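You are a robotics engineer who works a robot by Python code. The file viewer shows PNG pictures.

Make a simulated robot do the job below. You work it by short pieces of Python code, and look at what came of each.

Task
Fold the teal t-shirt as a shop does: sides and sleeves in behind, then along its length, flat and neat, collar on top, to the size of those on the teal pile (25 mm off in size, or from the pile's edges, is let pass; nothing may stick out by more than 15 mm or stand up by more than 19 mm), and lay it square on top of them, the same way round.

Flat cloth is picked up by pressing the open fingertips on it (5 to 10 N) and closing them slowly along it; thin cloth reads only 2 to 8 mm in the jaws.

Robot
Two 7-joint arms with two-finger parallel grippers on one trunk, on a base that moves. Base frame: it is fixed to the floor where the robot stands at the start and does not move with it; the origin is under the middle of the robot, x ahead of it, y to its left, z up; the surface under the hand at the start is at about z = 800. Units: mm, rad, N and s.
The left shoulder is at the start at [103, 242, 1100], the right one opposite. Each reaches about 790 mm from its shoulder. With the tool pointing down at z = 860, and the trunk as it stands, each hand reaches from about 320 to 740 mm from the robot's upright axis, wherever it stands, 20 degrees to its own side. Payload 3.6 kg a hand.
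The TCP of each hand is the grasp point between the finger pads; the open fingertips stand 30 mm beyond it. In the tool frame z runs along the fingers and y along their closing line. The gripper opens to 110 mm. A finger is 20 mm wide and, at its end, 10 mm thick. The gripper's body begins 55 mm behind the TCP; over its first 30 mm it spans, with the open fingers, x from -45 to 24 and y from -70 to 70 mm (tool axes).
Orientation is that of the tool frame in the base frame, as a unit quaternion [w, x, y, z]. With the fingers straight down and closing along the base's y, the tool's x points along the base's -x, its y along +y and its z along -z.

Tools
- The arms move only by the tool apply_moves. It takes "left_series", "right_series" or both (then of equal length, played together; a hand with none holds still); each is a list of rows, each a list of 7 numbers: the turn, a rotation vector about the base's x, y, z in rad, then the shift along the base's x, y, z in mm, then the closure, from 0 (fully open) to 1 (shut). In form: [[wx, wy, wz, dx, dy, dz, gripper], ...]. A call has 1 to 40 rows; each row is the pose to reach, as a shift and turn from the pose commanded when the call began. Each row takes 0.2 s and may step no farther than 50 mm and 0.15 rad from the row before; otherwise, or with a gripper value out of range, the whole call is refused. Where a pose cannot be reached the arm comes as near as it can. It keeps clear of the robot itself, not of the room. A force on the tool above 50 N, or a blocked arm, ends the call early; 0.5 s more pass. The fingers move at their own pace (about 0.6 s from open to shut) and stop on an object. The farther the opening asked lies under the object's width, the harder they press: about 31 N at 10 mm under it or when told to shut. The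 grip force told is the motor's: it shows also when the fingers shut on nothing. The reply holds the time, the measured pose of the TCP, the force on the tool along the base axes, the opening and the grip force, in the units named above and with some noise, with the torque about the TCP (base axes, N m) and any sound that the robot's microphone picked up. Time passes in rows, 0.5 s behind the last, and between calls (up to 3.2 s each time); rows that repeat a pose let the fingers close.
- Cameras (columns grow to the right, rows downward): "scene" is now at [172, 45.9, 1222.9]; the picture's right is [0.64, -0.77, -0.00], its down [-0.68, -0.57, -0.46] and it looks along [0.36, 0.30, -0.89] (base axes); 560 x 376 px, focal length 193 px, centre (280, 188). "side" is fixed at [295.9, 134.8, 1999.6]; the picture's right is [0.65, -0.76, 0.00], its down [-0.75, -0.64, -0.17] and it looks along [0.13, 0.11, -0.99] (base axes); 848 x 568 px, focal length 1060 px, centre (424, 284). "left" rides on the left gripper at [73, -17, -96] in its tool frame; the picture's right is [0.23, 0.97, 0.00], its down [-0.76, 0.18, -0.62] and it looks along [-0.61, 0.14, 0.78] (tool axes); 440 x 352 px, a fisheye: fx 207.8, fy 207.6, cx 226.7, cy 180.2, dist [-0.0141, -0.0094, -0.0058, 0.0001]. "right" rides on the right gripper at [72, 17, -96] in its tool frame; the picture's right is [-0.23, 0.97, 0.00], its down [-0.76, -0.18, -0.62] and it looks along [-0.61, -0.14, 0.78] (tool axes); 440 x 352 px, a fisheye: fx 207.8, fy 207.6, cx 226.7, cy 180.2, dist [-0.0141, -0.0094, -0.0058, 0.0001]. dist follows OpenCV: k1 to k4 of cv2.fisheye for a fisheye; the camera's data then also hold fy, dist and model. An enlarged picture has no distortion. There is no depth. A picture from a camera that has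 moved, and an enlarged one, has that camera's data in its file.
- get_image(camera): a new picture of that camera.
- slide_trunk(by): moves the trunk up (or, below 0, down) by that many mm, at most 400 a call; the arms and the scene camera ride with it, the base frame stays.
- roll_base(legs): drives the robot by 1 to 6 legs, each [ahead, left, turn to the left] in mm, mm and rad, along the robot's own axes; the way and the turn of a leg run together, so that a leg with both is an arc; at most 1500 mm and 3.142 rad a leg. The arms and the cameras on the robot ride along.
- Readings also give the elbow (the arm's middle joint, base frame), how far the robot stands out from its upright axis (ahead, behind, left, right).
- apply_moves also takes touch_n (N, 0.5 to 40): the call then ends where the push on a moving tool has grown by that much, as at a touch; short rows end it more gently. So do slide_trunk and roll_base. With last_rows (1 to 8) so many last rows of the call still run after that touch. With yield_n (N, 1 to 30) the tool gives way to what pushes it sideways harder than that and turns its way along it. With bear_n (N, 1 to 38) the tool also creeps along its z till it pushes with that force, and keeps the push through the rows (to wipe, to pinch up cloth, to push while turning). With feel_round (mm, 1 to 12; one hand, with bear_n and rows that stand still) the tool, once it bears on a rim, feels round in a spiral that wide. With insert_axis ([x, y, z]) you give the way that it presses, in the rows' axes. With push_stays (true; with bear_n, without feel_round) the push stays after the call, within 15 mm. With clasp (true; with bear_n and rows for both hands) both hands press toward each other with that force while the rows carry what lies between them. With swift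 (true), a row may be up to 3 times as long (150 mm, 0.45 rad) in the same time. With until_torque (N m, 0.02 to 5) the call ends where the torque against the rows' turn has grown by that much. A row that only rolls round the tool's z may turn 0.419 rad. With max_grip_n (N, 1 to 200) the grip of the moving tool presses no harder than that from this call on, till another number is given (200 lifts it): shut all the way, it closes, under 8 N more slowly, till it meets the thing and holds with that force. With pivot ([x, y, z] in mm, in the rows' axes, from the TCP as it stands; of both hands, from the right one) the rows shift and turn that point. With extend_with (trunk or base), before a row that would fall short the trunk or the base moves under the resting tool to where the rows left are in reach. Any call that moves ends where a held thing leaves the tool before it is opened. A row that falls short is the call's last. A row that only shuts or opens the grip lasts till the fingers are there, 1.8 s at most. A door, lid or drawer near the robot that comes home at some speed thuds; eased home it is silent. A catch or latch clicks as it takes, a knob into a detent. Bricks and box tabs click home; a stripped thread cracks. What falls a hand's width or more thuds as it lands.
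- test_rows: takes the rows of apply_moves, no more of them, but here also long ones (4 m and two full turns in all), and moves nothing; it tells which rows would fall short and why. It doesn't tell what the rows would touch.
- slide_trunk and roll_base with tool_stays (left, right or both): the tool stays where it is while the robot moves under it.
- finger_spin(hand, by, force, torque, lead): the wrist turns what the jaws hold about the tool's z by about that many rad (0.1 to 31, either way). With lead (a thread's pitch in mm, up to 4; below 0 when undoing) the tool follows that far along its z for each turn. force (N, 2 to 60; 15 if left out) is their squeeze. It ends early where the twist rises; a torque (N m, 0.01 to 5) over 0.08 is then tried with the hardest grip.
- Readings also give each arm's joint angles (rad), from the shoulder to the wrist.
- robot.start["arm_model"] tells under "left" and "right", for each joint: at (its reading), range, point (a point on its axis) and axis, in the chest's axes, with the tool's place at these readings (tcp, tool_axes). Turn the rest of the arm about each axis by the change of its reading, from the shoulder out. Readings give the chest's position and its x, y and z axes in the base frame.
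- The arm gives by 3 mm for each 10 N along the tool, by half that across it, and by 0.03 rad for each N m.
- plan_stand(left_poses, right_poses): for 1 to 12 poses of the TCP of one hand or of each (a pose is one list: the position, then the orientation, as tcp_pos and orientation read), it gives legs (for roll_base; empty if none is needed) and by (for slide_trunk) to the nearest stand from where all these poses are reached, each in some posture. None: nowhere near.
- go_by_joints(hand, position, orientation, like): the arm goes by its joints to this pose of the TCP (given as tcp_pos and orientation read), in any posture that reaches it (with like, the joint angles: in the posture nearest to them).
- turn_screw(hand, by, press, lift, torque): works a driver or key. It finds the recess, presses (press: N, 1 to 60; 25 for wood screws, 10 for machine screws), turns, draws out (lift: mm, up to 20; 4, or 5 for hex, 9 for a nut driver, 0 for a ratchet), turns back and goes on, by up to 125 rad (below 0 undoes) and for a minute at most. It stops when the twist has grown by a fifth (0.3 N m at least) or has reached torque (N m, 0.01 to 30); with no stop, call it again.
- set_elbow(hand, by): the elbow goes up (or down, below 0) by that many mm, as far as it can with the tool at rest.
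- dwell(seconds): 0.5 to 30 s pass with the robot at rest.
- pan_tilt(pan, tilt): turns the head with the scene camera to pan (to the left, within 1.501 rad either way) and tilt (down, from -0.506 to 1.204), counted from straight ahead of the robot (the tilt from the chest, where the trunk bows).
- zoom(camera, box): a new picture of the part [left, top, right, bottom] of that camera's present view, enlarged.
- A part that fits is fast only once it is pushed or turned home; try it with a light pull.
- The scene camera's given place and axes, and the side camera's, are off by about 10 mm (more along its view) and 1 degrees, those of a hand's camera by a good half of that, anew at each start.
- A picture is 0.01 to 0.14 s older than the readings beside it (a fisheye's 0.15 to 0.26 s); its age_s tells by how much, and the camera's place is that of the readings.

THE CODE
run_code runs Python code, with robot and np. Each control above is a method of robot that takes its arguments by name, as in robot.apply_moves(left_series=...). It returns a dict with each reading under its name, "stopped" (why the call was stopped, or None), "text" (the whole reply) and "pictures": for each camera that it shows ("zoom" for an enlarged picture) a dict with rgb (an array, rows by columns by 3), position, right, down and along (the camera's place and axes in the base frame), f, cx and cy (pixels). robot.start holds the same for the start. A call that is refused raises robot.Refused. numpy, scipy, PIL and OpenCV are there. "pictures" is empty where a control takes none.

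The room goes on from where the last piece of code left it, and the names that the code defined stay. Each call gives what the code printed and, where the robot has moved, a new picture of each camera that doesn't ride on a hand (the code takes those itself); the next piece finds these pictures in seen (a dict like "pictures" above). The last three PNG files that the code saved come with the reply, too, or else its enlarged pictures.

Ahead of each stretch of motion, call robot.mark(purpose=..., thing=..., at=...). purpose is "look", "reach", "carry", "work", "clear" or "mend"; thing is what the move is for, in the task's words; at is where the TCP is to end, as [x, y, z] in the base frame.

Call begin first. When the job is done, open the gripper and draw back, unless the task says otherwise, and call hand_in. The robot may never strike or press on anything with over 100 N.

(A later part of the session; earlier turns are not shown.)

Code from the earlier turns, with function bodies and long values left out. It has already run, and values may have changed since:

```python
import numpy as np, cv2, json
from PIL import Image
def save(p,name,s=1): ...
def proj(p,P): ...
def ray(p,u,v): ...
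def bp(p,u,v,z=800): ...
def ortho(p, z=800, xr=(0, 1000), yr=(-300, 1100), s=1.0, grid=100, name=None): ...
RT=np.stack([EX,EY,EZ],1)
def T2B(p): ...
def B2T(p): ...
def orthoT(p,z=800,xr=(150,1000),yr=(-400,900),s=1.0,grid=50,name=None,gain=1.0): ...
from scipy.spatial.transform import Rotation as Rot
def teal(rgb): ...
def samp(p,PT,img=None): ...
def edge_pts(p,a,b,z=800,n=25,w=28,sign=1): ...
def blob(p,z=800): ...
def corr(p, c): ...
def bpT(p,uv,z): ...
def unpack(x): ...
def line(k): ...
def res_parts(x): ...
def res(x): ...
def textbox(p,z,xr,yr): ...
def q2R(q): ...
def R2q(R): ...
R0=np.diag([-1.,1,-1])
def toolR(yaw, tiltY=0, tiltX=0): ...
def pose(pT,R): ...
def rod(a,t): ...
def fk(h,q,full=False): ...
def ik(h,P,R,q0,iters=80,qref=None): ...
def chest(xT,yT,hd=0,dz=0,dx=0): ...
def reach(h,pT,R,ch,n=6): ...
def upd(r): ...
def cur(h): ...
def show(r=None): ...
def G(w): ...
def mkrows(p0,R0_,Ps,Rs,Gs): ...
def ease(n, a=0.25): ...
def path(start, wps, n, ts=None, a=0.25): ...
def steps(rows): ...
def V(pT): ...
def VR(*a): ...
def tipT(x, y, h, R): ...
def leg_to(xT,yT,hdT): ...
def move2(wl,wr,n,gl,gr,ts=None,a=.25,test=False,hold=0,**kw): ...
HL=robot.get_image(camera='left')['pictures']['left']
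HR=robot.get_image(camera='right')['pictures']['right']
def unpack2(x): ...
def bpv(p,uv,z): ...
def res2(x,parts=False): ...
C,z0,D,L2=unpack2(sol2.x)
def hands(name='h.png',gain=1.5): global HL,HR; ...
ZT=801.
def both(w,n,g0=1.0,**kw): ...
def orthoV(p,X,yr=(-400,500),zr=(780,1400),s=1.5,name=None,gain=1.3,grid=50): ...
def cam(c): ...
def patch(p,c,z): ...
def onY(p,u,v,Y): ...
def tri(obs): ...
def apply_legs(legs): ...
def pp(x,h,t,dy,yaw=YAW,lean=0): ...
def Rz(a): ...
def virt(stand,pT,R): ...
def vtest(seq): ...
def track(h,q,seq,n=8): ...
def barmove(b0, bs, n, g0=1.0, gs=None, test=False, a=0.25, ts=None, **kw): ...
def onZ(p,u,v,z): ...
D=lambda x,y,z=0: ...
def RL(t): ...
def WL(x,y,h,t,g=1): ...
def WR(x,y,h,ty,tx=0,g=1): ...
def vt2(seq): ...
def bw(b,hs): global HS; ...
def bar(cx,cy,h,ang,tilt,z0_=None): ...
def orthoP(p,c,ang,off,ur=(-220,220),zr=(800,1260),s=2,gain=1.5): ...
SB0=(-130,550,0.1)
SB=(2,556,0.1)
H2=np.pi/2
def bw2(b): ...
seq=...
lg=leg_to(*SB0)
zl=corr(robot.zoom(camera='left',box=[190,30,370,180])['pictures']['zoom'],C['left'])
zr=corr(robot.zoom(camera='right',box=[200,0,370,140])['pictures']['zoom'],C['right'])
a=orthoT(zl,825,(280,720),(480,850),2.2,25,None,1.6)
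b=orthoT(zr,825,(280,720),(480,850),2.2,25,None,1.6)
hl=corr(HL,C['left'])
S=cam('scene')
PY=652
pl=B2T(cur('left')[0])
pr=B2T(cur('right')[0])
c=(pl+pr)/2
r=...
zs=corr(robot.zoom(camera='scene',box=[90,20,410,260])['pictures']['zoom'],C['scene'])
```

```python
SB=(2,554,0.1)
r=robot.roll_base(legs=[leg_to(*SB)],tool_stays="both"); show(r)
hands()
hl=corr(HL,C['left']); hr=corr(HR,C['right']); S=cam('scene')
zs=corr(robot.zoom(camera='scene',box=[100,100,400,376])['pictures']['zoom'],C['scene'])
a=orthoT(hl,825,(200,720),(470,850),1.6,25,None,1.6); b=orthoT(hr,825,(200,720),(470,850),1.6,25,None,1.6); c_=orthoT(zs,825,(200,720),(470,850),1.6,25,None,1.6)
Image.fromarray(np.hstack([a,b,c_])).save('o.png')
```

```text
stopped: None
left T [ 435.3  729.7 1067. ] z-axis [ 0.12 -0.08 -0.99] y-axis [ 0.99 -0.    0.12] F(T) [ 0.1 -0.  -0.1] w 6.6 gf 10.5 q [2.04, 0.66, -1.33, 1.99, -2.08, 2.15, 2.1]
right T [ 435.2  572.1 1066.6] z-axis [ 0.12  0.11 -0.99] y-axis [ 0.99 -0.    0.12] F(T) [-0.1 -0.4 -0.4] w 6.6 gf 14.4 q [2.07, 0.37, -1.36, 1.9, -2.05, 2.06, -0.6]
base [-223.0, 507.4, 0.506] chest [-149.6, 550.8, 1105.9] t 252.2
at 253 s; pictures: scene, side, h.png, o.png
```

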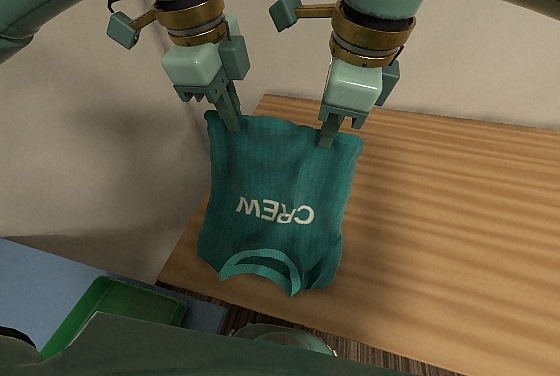

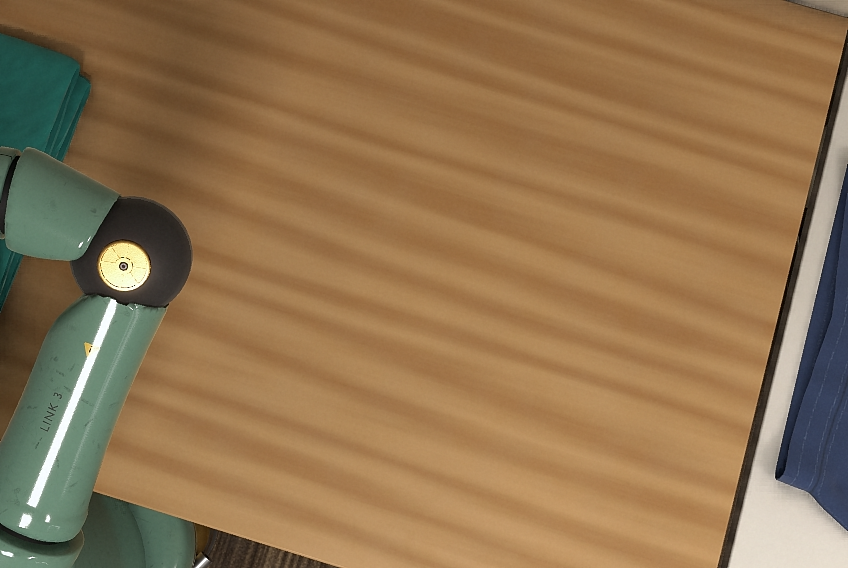

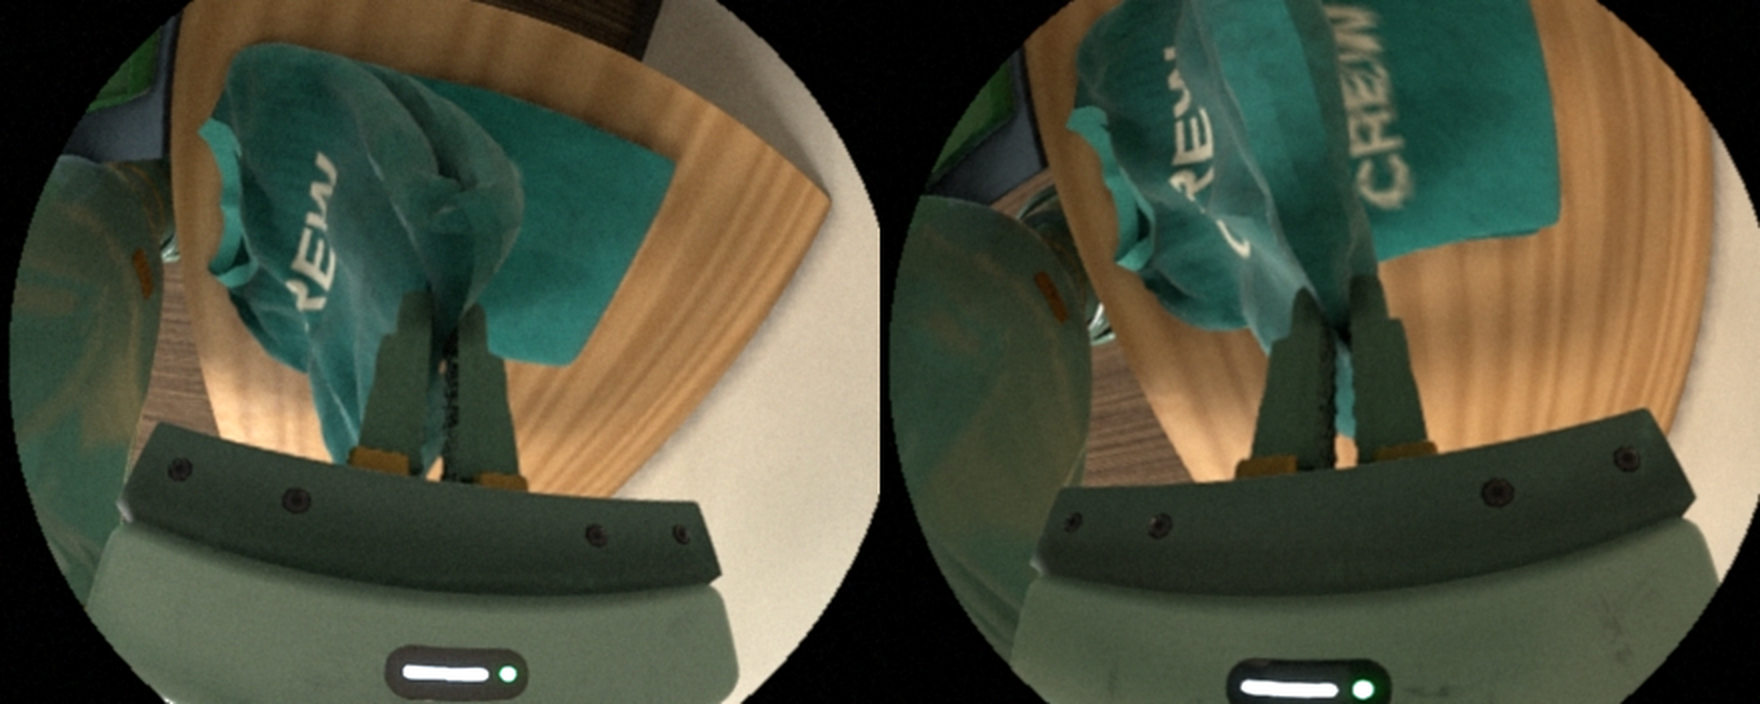

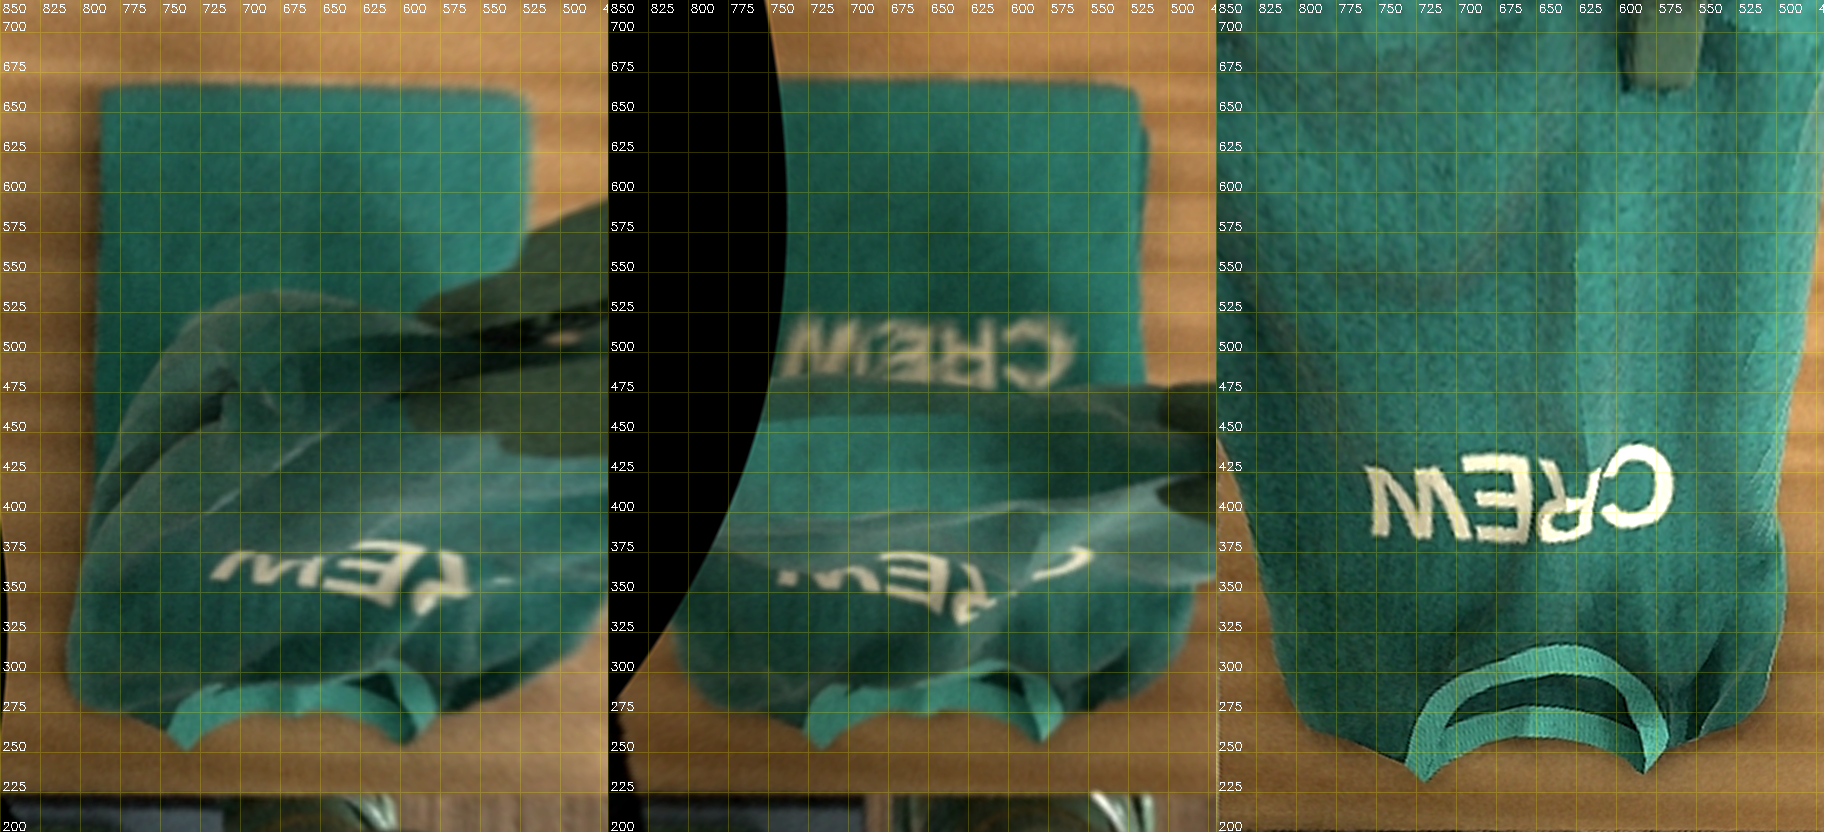

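```python
PY=653
r=barmove((439,651,236,H2,-.12),[(548,PY,148,H2,-.02),(618,PY,80,H2,.07),(649,PY,44,H2,.13)],15,a=.25)
hands()
hl=corr(HL,C['left']); hr=corr(HR,C['right'])
zs=corr(robot.zoom(camera='scene',box=[150,110,390,300])['pictures']['zoom'],C['scene']); save(np.clip(zs['rgb']*1.6,0,255),'z.png',2.5)
a=orthoT(hl,840,(280,720),(470,850),1.6,25,None,1.6); b=orthoT(hr,840,(280,720),(470,850),1.6,25,None,1.6); c_=orthoT(zs,840,(280,720),(470,850),1.6,25,None,1.6)
Image.fromarray(np.hstack([a,b,c_])).save('o.png')
```

```text
left max step (np.float64(23.7), np.float64(0.025))
right max step (np.float64(23.7), np.float64(0.025))
left hand would fall short: row 15 (row 15: the arm is stretched; short by 3.0 mm and 0.0 rad; the last pose is in reach with the trunk moved by -150.0 mm; with extend_with the robot looks for a place from which the rows are in reach)
at 253 s; pictures: scene, side, h.png, z.png, o.png
```

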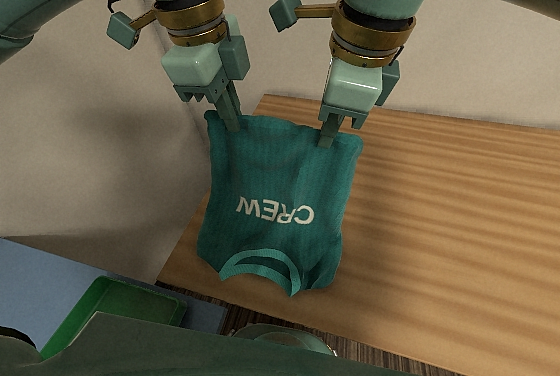

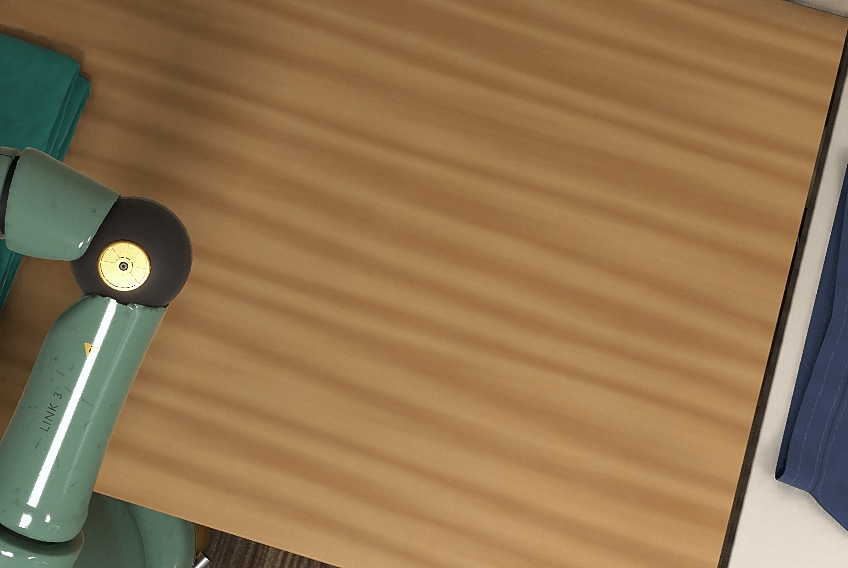

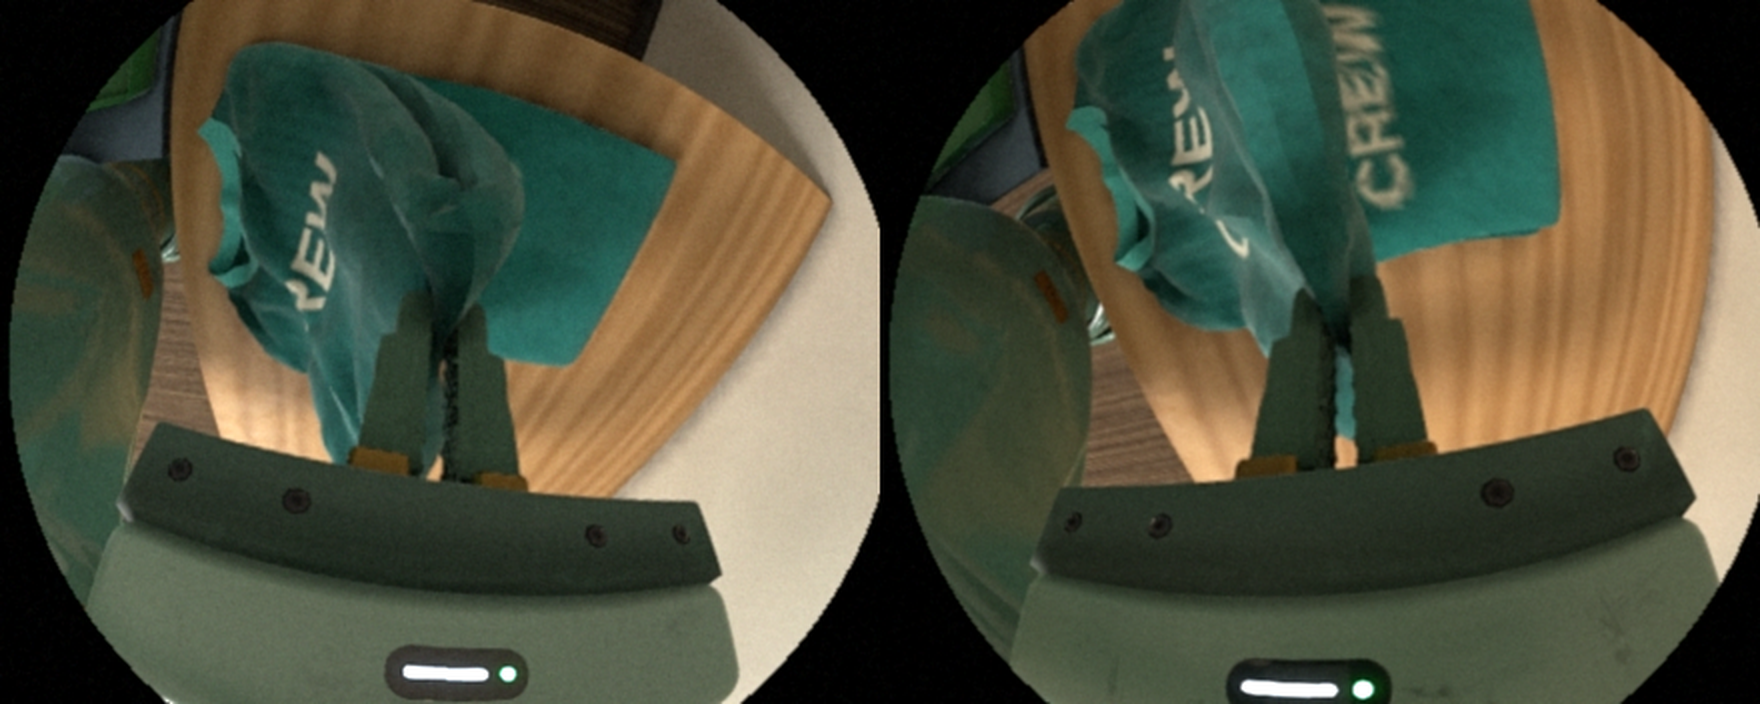

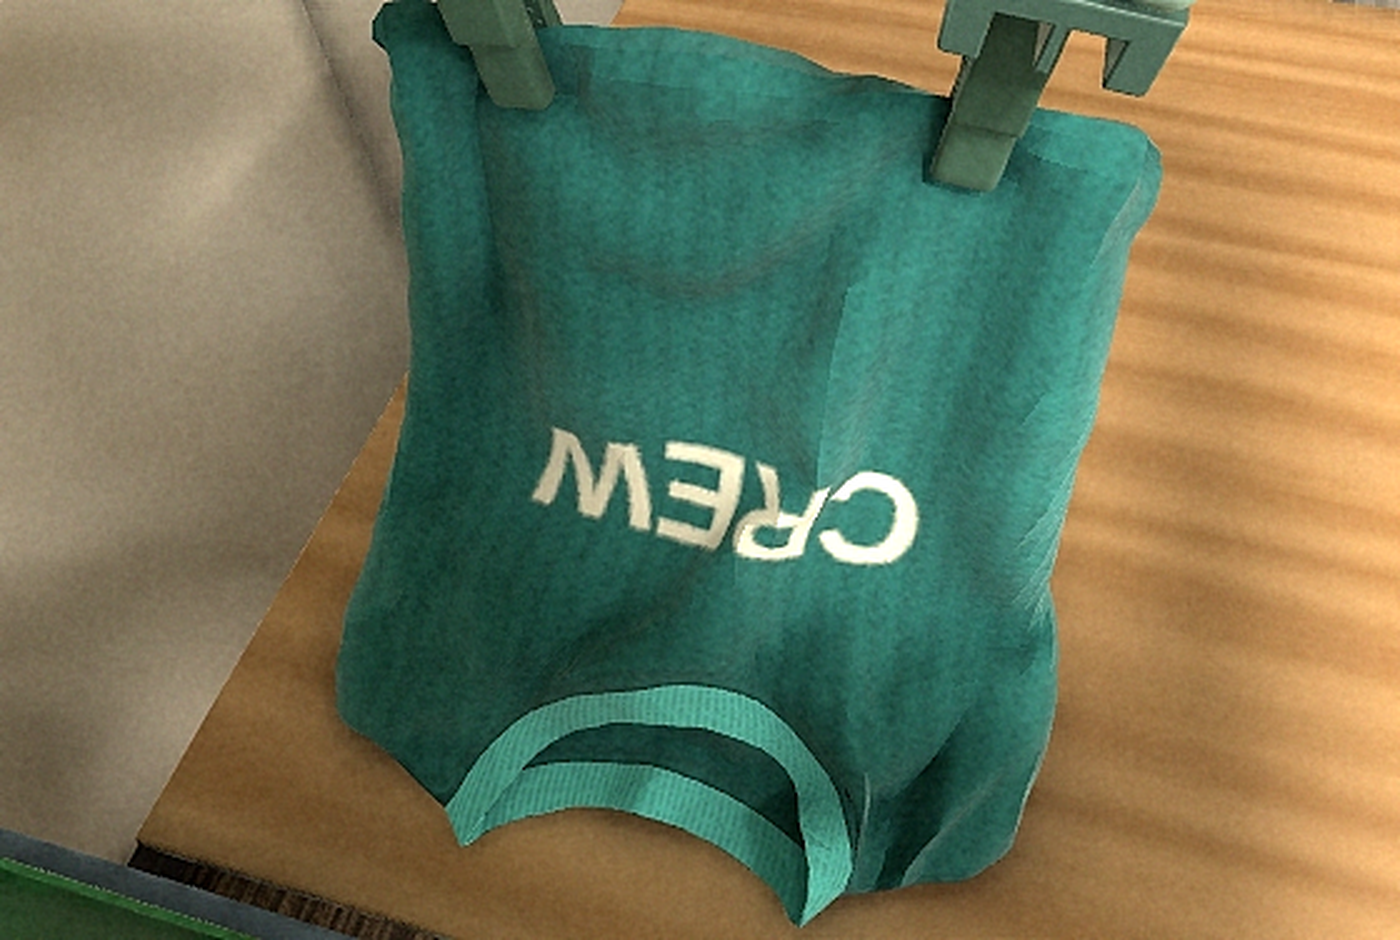

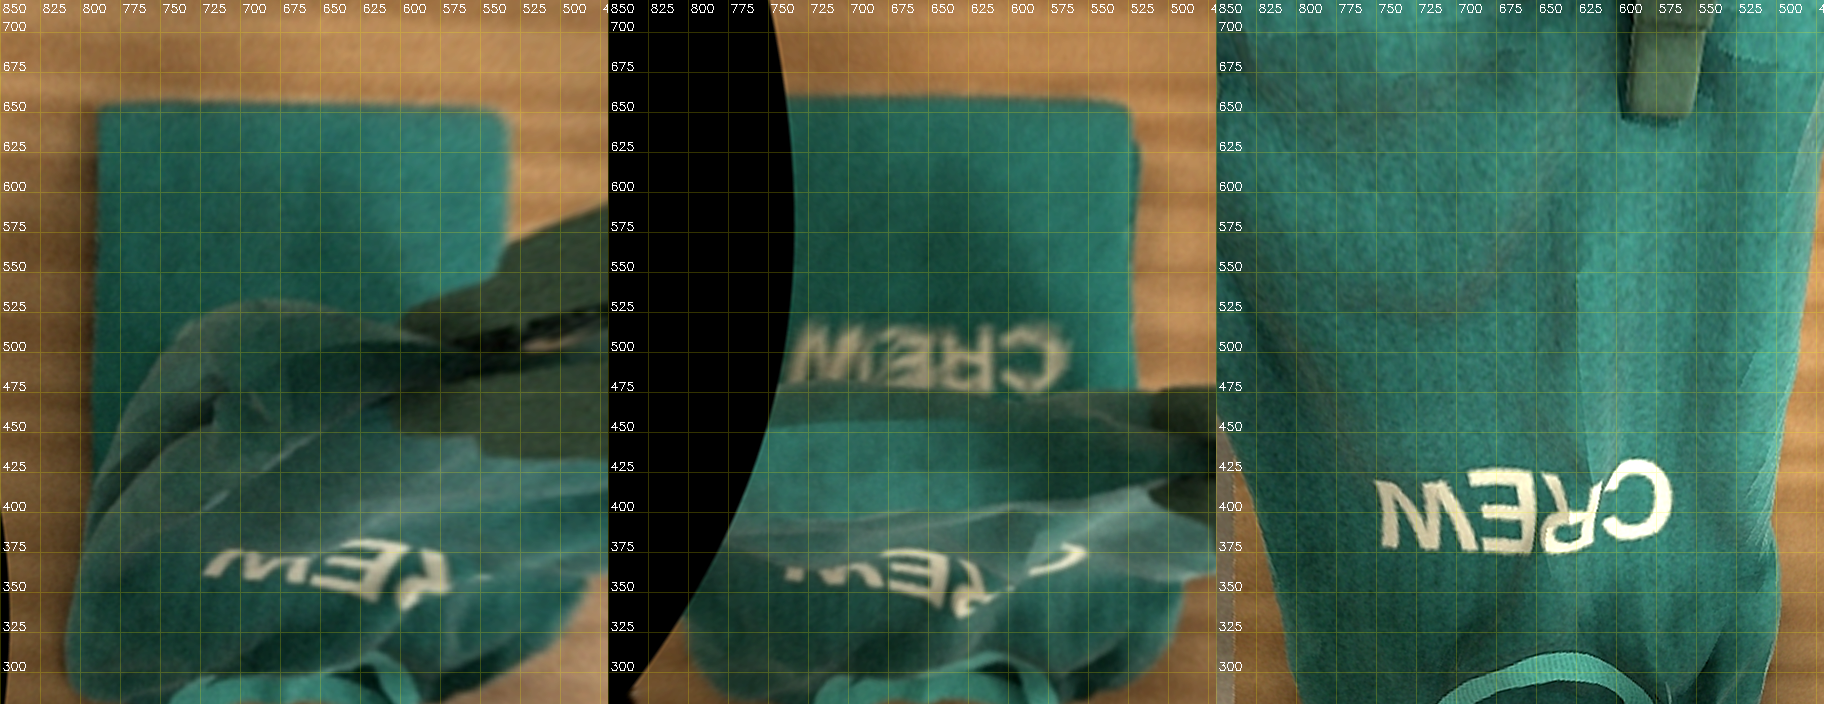

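```python
r=barmove((439,651,236,H2,-.12),[(548,PY,148,H2,-.04),(618,PY,80,H2,.02),(649,PY,44,H2,.06)],15,a=.25)
def look(z=840):
    global hl,hr,zs
    hands()
    hl=corr(HL,C['left']); hr=corr(HR,C['right'])
    zs=corr(robot.zoom(camera='scene',box=[170,110,380,285])['pictures']['zoom'],C['scene']); save(np.clip(zs['rgb']*1.6,0,255),'z.png',2.5)
    a=orthoT(hl,z,(280,720),(470,850),1.6,25,None,1.6); b=orthoT(hr,z,(280,720),(470,850),1.6,25,None,1.6); c_=orthoT(zs,z,(280,720),(470,850),1.6,25,None,1.6)
    Image.fromarray(np.hstack([a,b,c_])).save('o.png')
look()
```

```text
left max step (np.float64(23.5), np.float64(0.017))
right max step (np.float64(23.5), np.float64(0.017))
every row is in reach
stopped: None
left T [651.6 731.3 874.2] z-axis [-0.06 -0.07 -1.  ] y-axis [ 1.    0.   -0.06] F(T) [-1.  -0.1  0.9] w 7.0 gf 10.7 q [1.74, 0.08, -1.57, 0.59, -2.1, 1.86, 1.39]
right T [650.6 573.2 874.7] z-axis [-0.06  0.11 -0.99] y-axis [ 1.    0.   -0.06] F(T) [-1.  -0.2  0.7] w 7.0 gf 14.9 q [1.75, 0.03, -1.61, 0.69, -2.0, 1.77, -1.37]
base [-223.1, 507.4, 0.506] chest [-149.3, 550.8, 1105.9] t 256.6
at 257 s; pictures: scene, side, h.png, z.png, o.png
```

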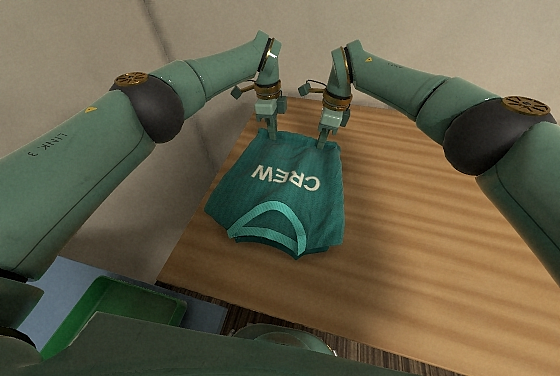

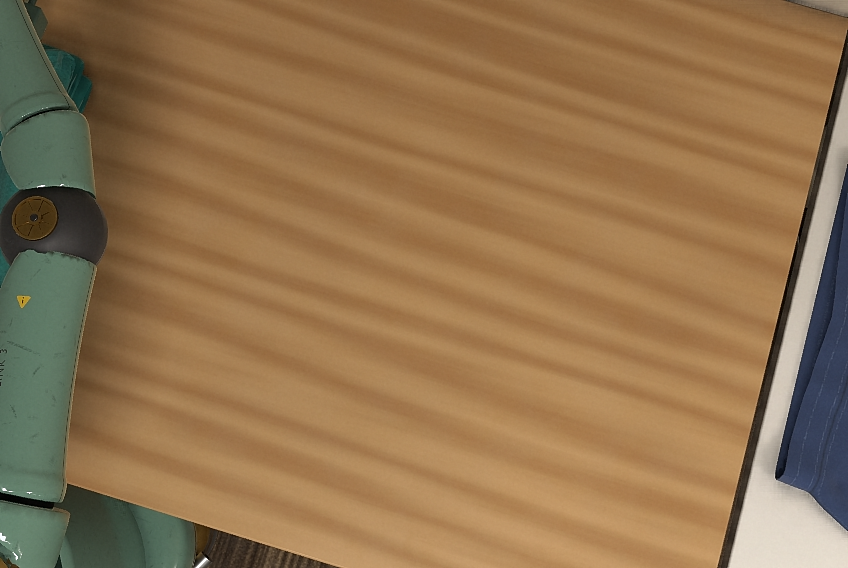

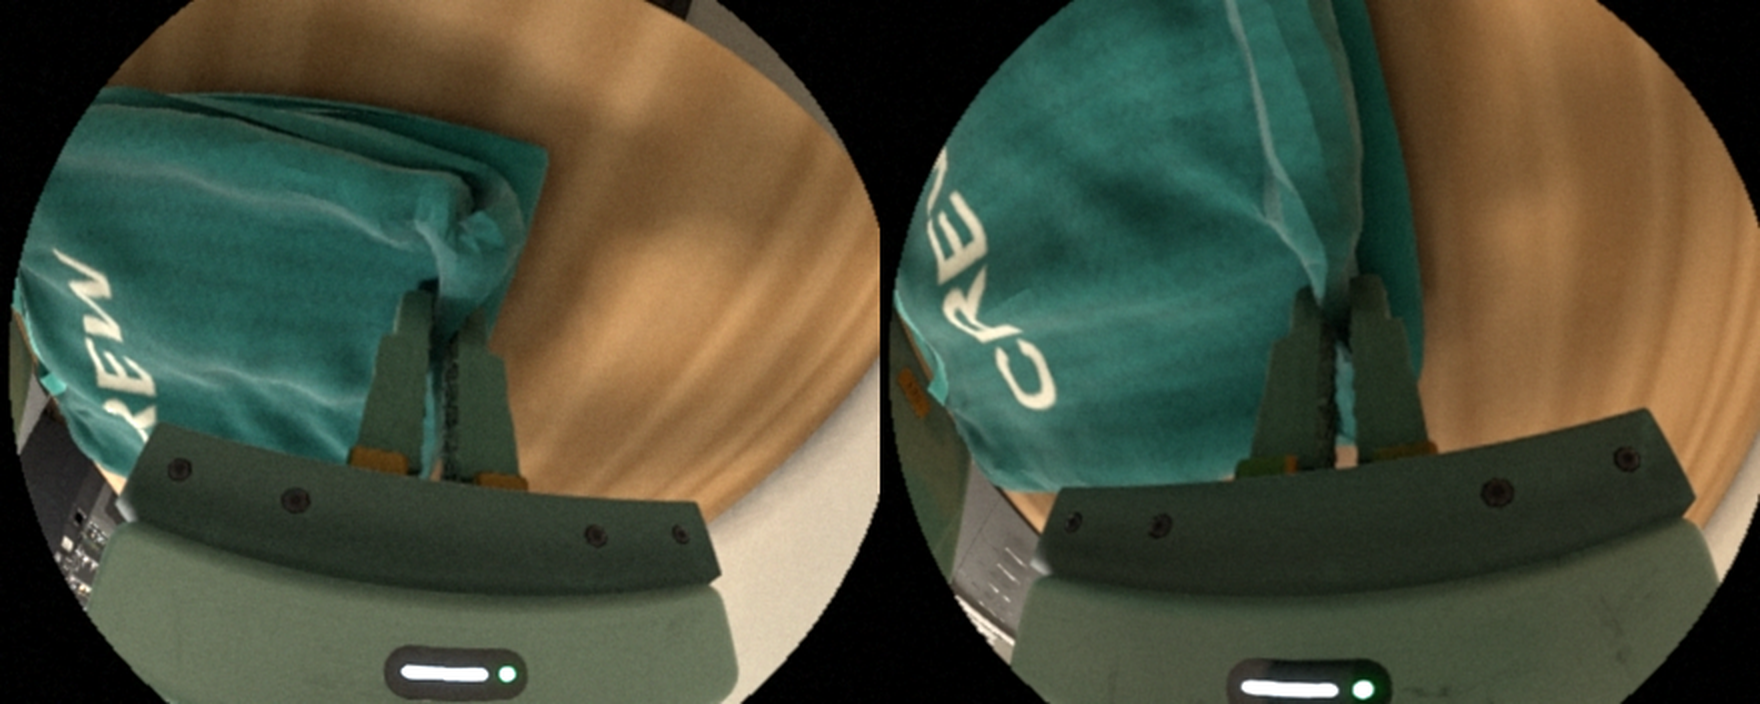

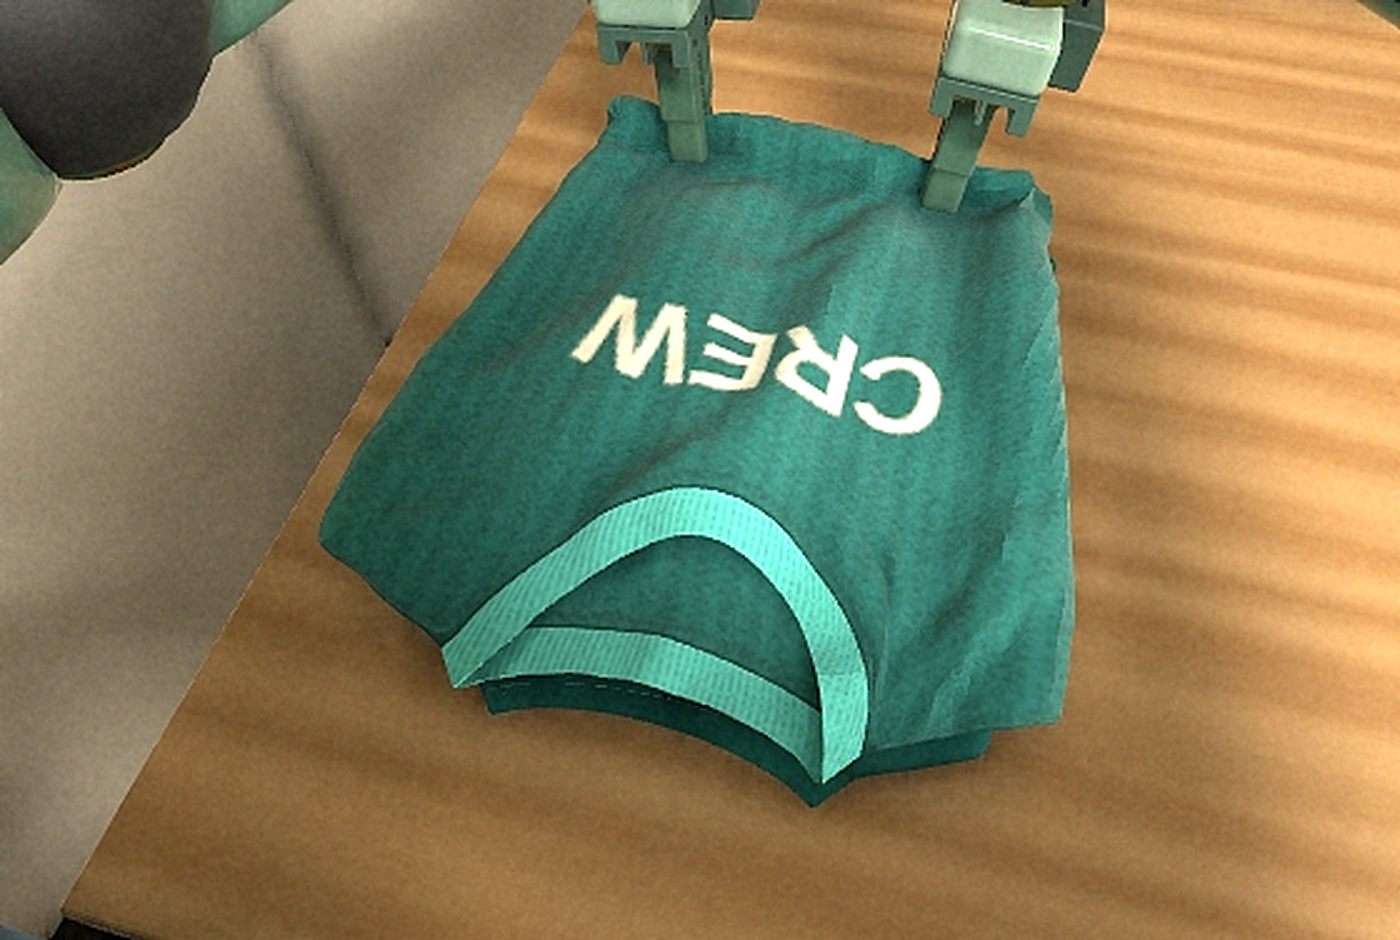

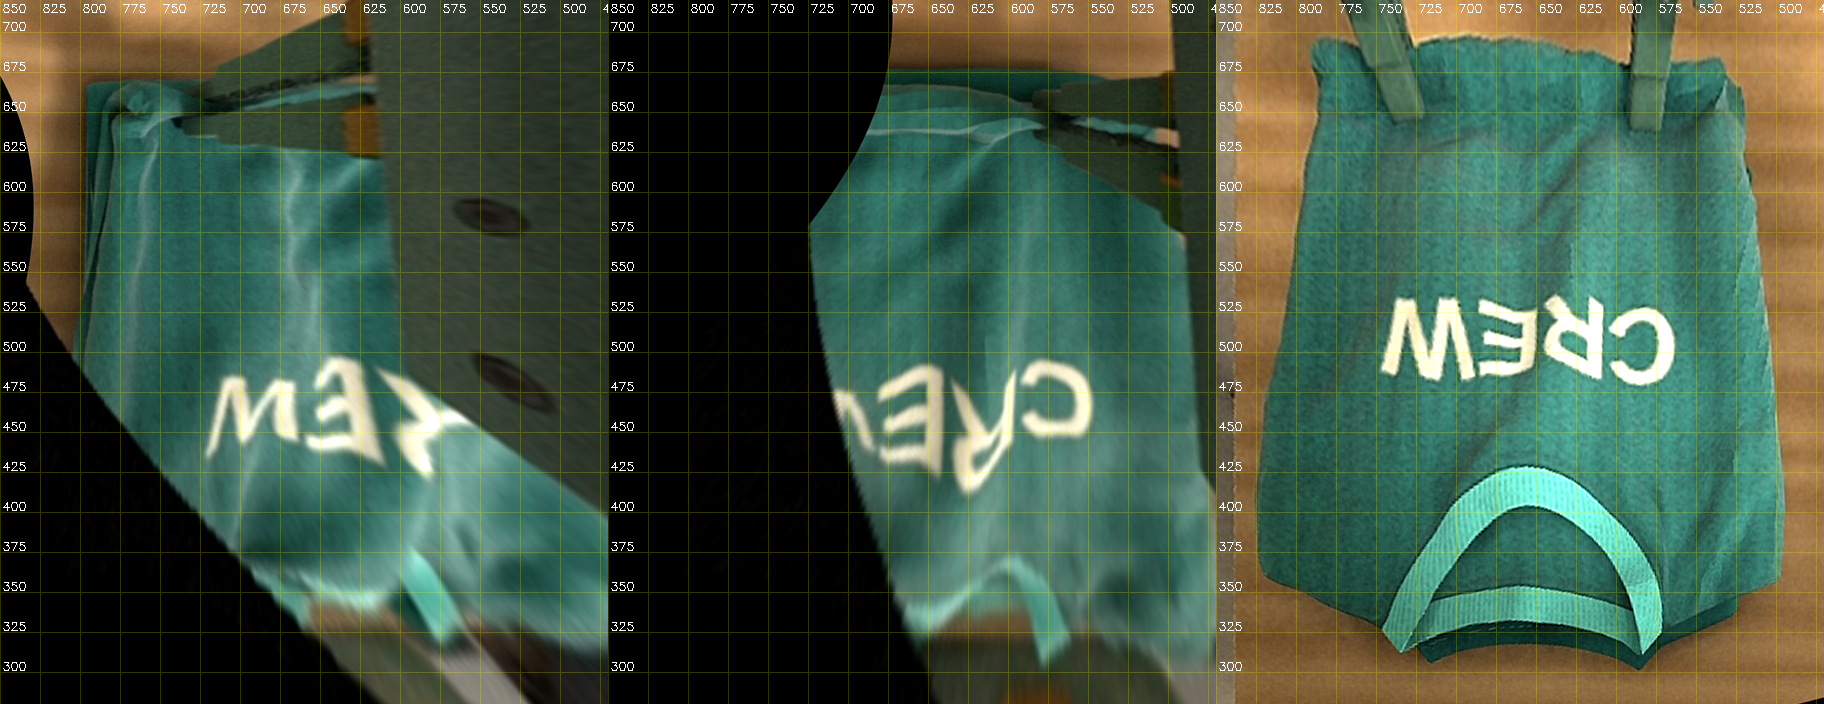

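```python
robot.mark(purpose="mend",thing="teal t-shirt, grips farther in along the fold",at=[float(v) for v in T2B([650,600,ZT+72])])
def RB(tilt,lam): return RT@Rz(H2)@Rot.from_rotvec([tilt,0,0]).as_matrix()@Rot.from_rotvec([0,lam,0]).as_matrix()@Rz(-np.pi)@R0
def WB(x,y,h,tilt,lam,g): R=RB(tilt,lam); return (tipT(x,y,h,R),R,g)
def slide(h,y0,y1,l0,l1,g0=1.0):
    p0,R0h=cur(h); s=ease(5,.4)
    W=[WB(649,y0,44,.06,l0,G(16))]*2+[WB(648.5,y0+(y1-y0)*k,44,.06,l0+(l1-l0)*k,G(16)) for k in s]+[WB(648.5,y1,41,.06,l1,G(16))]+[WB(648.5,y1,41,.06,l1,1)]*2
    return {h+'_series':mkrows(p0,R0h,[T2B(w[0]) for w in W],[w[1] for w in W],[w[2] for w in W])}
ser=slide('right',577,607,-.11,-.32); t=robot.test_rows(**ser)['text']; print(t)
if 'every row' in t:
    r=robot.apply_moves(**ser); show(r); look()
```

```text
every row is in reach
stopped: None
left T [651.7 731.5 874.2] z-axis [-0.06 -0.08 -1.  ] y-axis [ 1.    0.   -0.06] F(T) [-0.8  0.   0.5] w 7.0 gf 10.9 q [1.74, 0.08, -1.57, 0.59, -2.1, 1.86, 1.39]
right T [650.7 597.5 870.2] z-axis [-0.06  0.32 -0.95] y-axis [ 1.    0.   -0.06] F(T) [-0.6 -0.3  0.7] w 7.8 gf 4.6 q [1.68, 0.08, -1.48, 0.74, -1.92, 1.63, -1.32]
base [-223.1, 507.4, 0.506] chest [-149.3, 550.9, 1105.9] t 263.7
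at 265 s; pictures: scene, side, h.png, z.png, o.png
```

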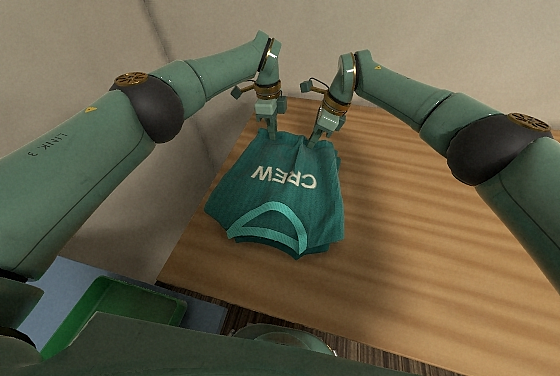

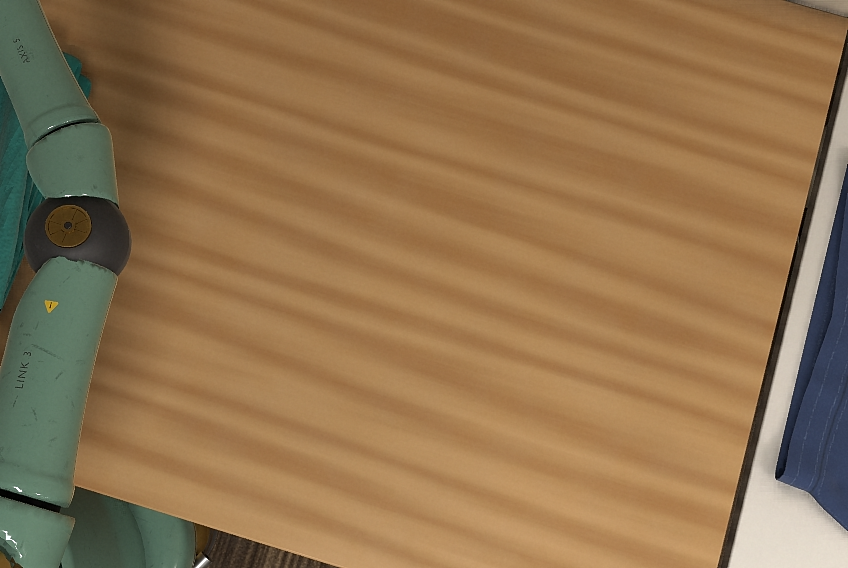

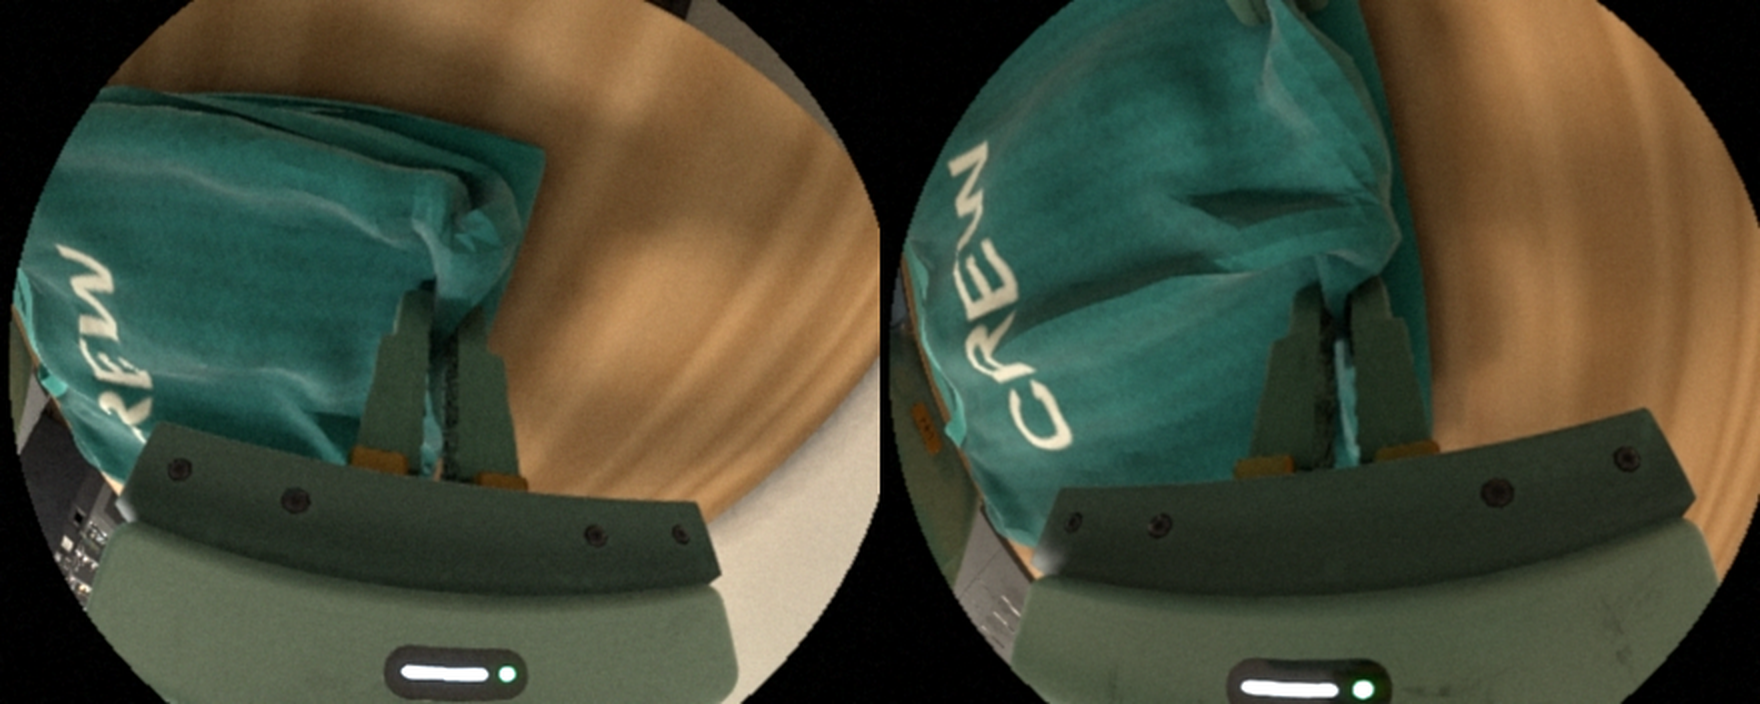

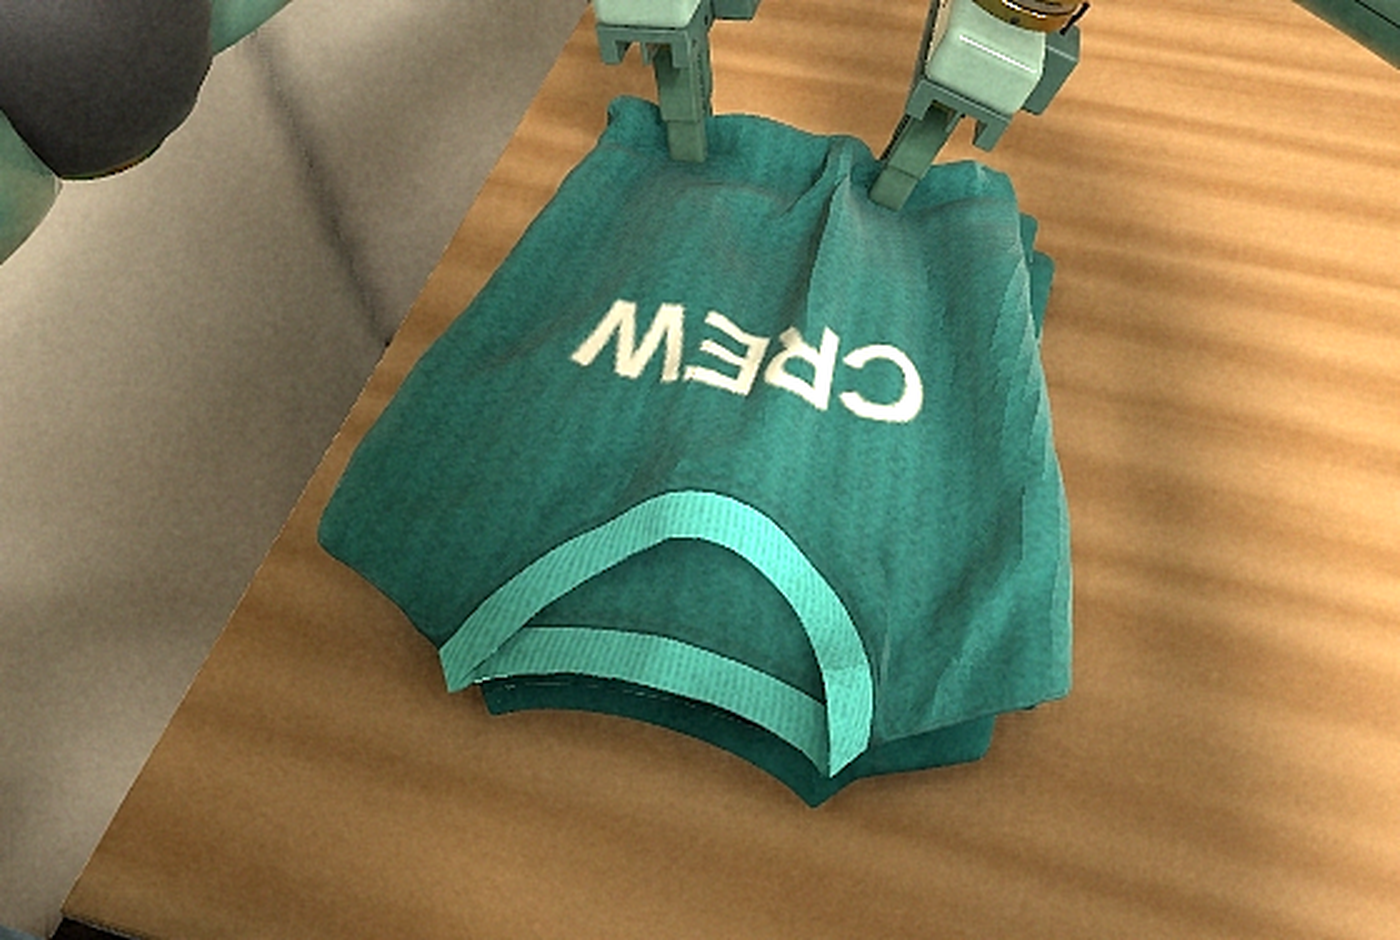

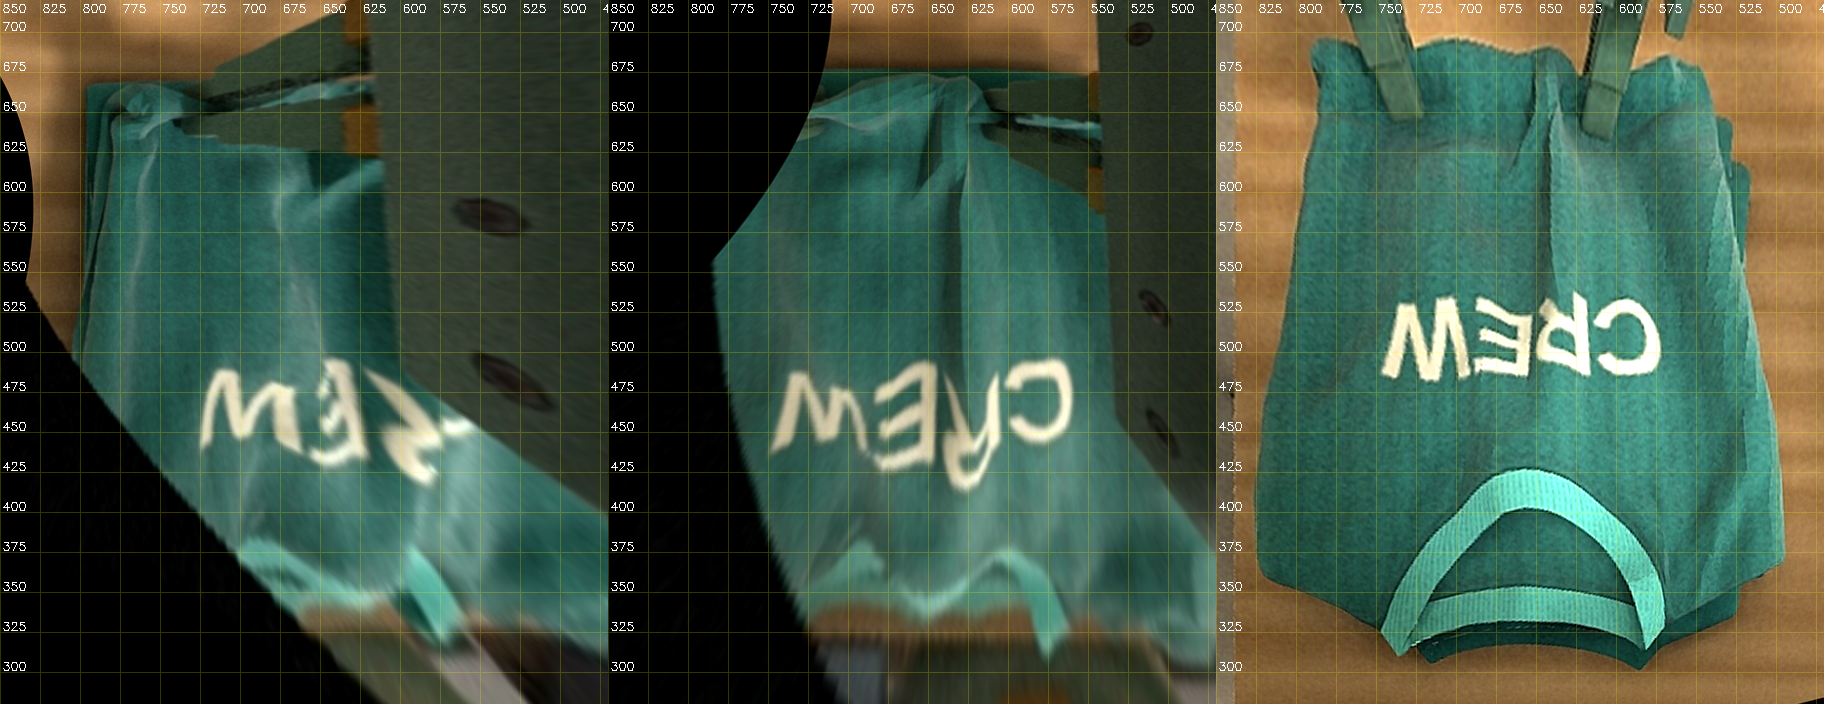

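```python
def rowsW(h,W):
    p0,R0h=cur(h); return {h+'_series':mkrows(p0,R0h,[T2B(w[0]) for w in W],[w[1] for w in W],[w[2] for w in W])}
W=[WB(648.5,602,42,.06,-.32,1),WB(648.5,593,43,.06,-.32,1),WB(648.5,586,44,.06,-.32,1),
   WB(651,586,47,.06,-.32,G(24)),WB(655,586,54,.06,-.32,G(36)),WB(656,590,60,.06,-.32,G(38)),WB(657,600,61,.06,-.32,G(38)),WB(657,607,58,.06,-.32,G(38)),WB(657,608,52,.06,-.32,G(38))]
ser=rowsW('right',W); t=robot.test_rows(**ser)['text']; print(t)
if 'every row' in t:
    r=robot.apply_moves(**ser); show(r); look()
```

```text
every row is in reach
stopped: None
left T [651.8 731.4 874. ] z-axis [-0.06 -0.08 -1.  ] y-axis [ 1.    0.   -0.06] F(T) [-0.9  0.   0.5] w 7.0 gf 11.2 q [1.74, 0.08, -1.57, 0.59, -2.1, 1.86, 1.39]
right T [658.7 599.2 881.1] z-axis [-0.06  0.32 -0.95] y-axis [ 1.    0.   -0.06] F(T) [0.1 0.2 0.1] w 36.3 gf 0.1 q [1.7, 0.04, -1.48, 0.66, -1.9, 1.65, -1.38]
base [-223.1, 507.4, 0.506] chest [-149.2, 551.0, 1105.9] t 269.4
at 270 s; pictures: scene, side, h.png, z.png, o.png
```

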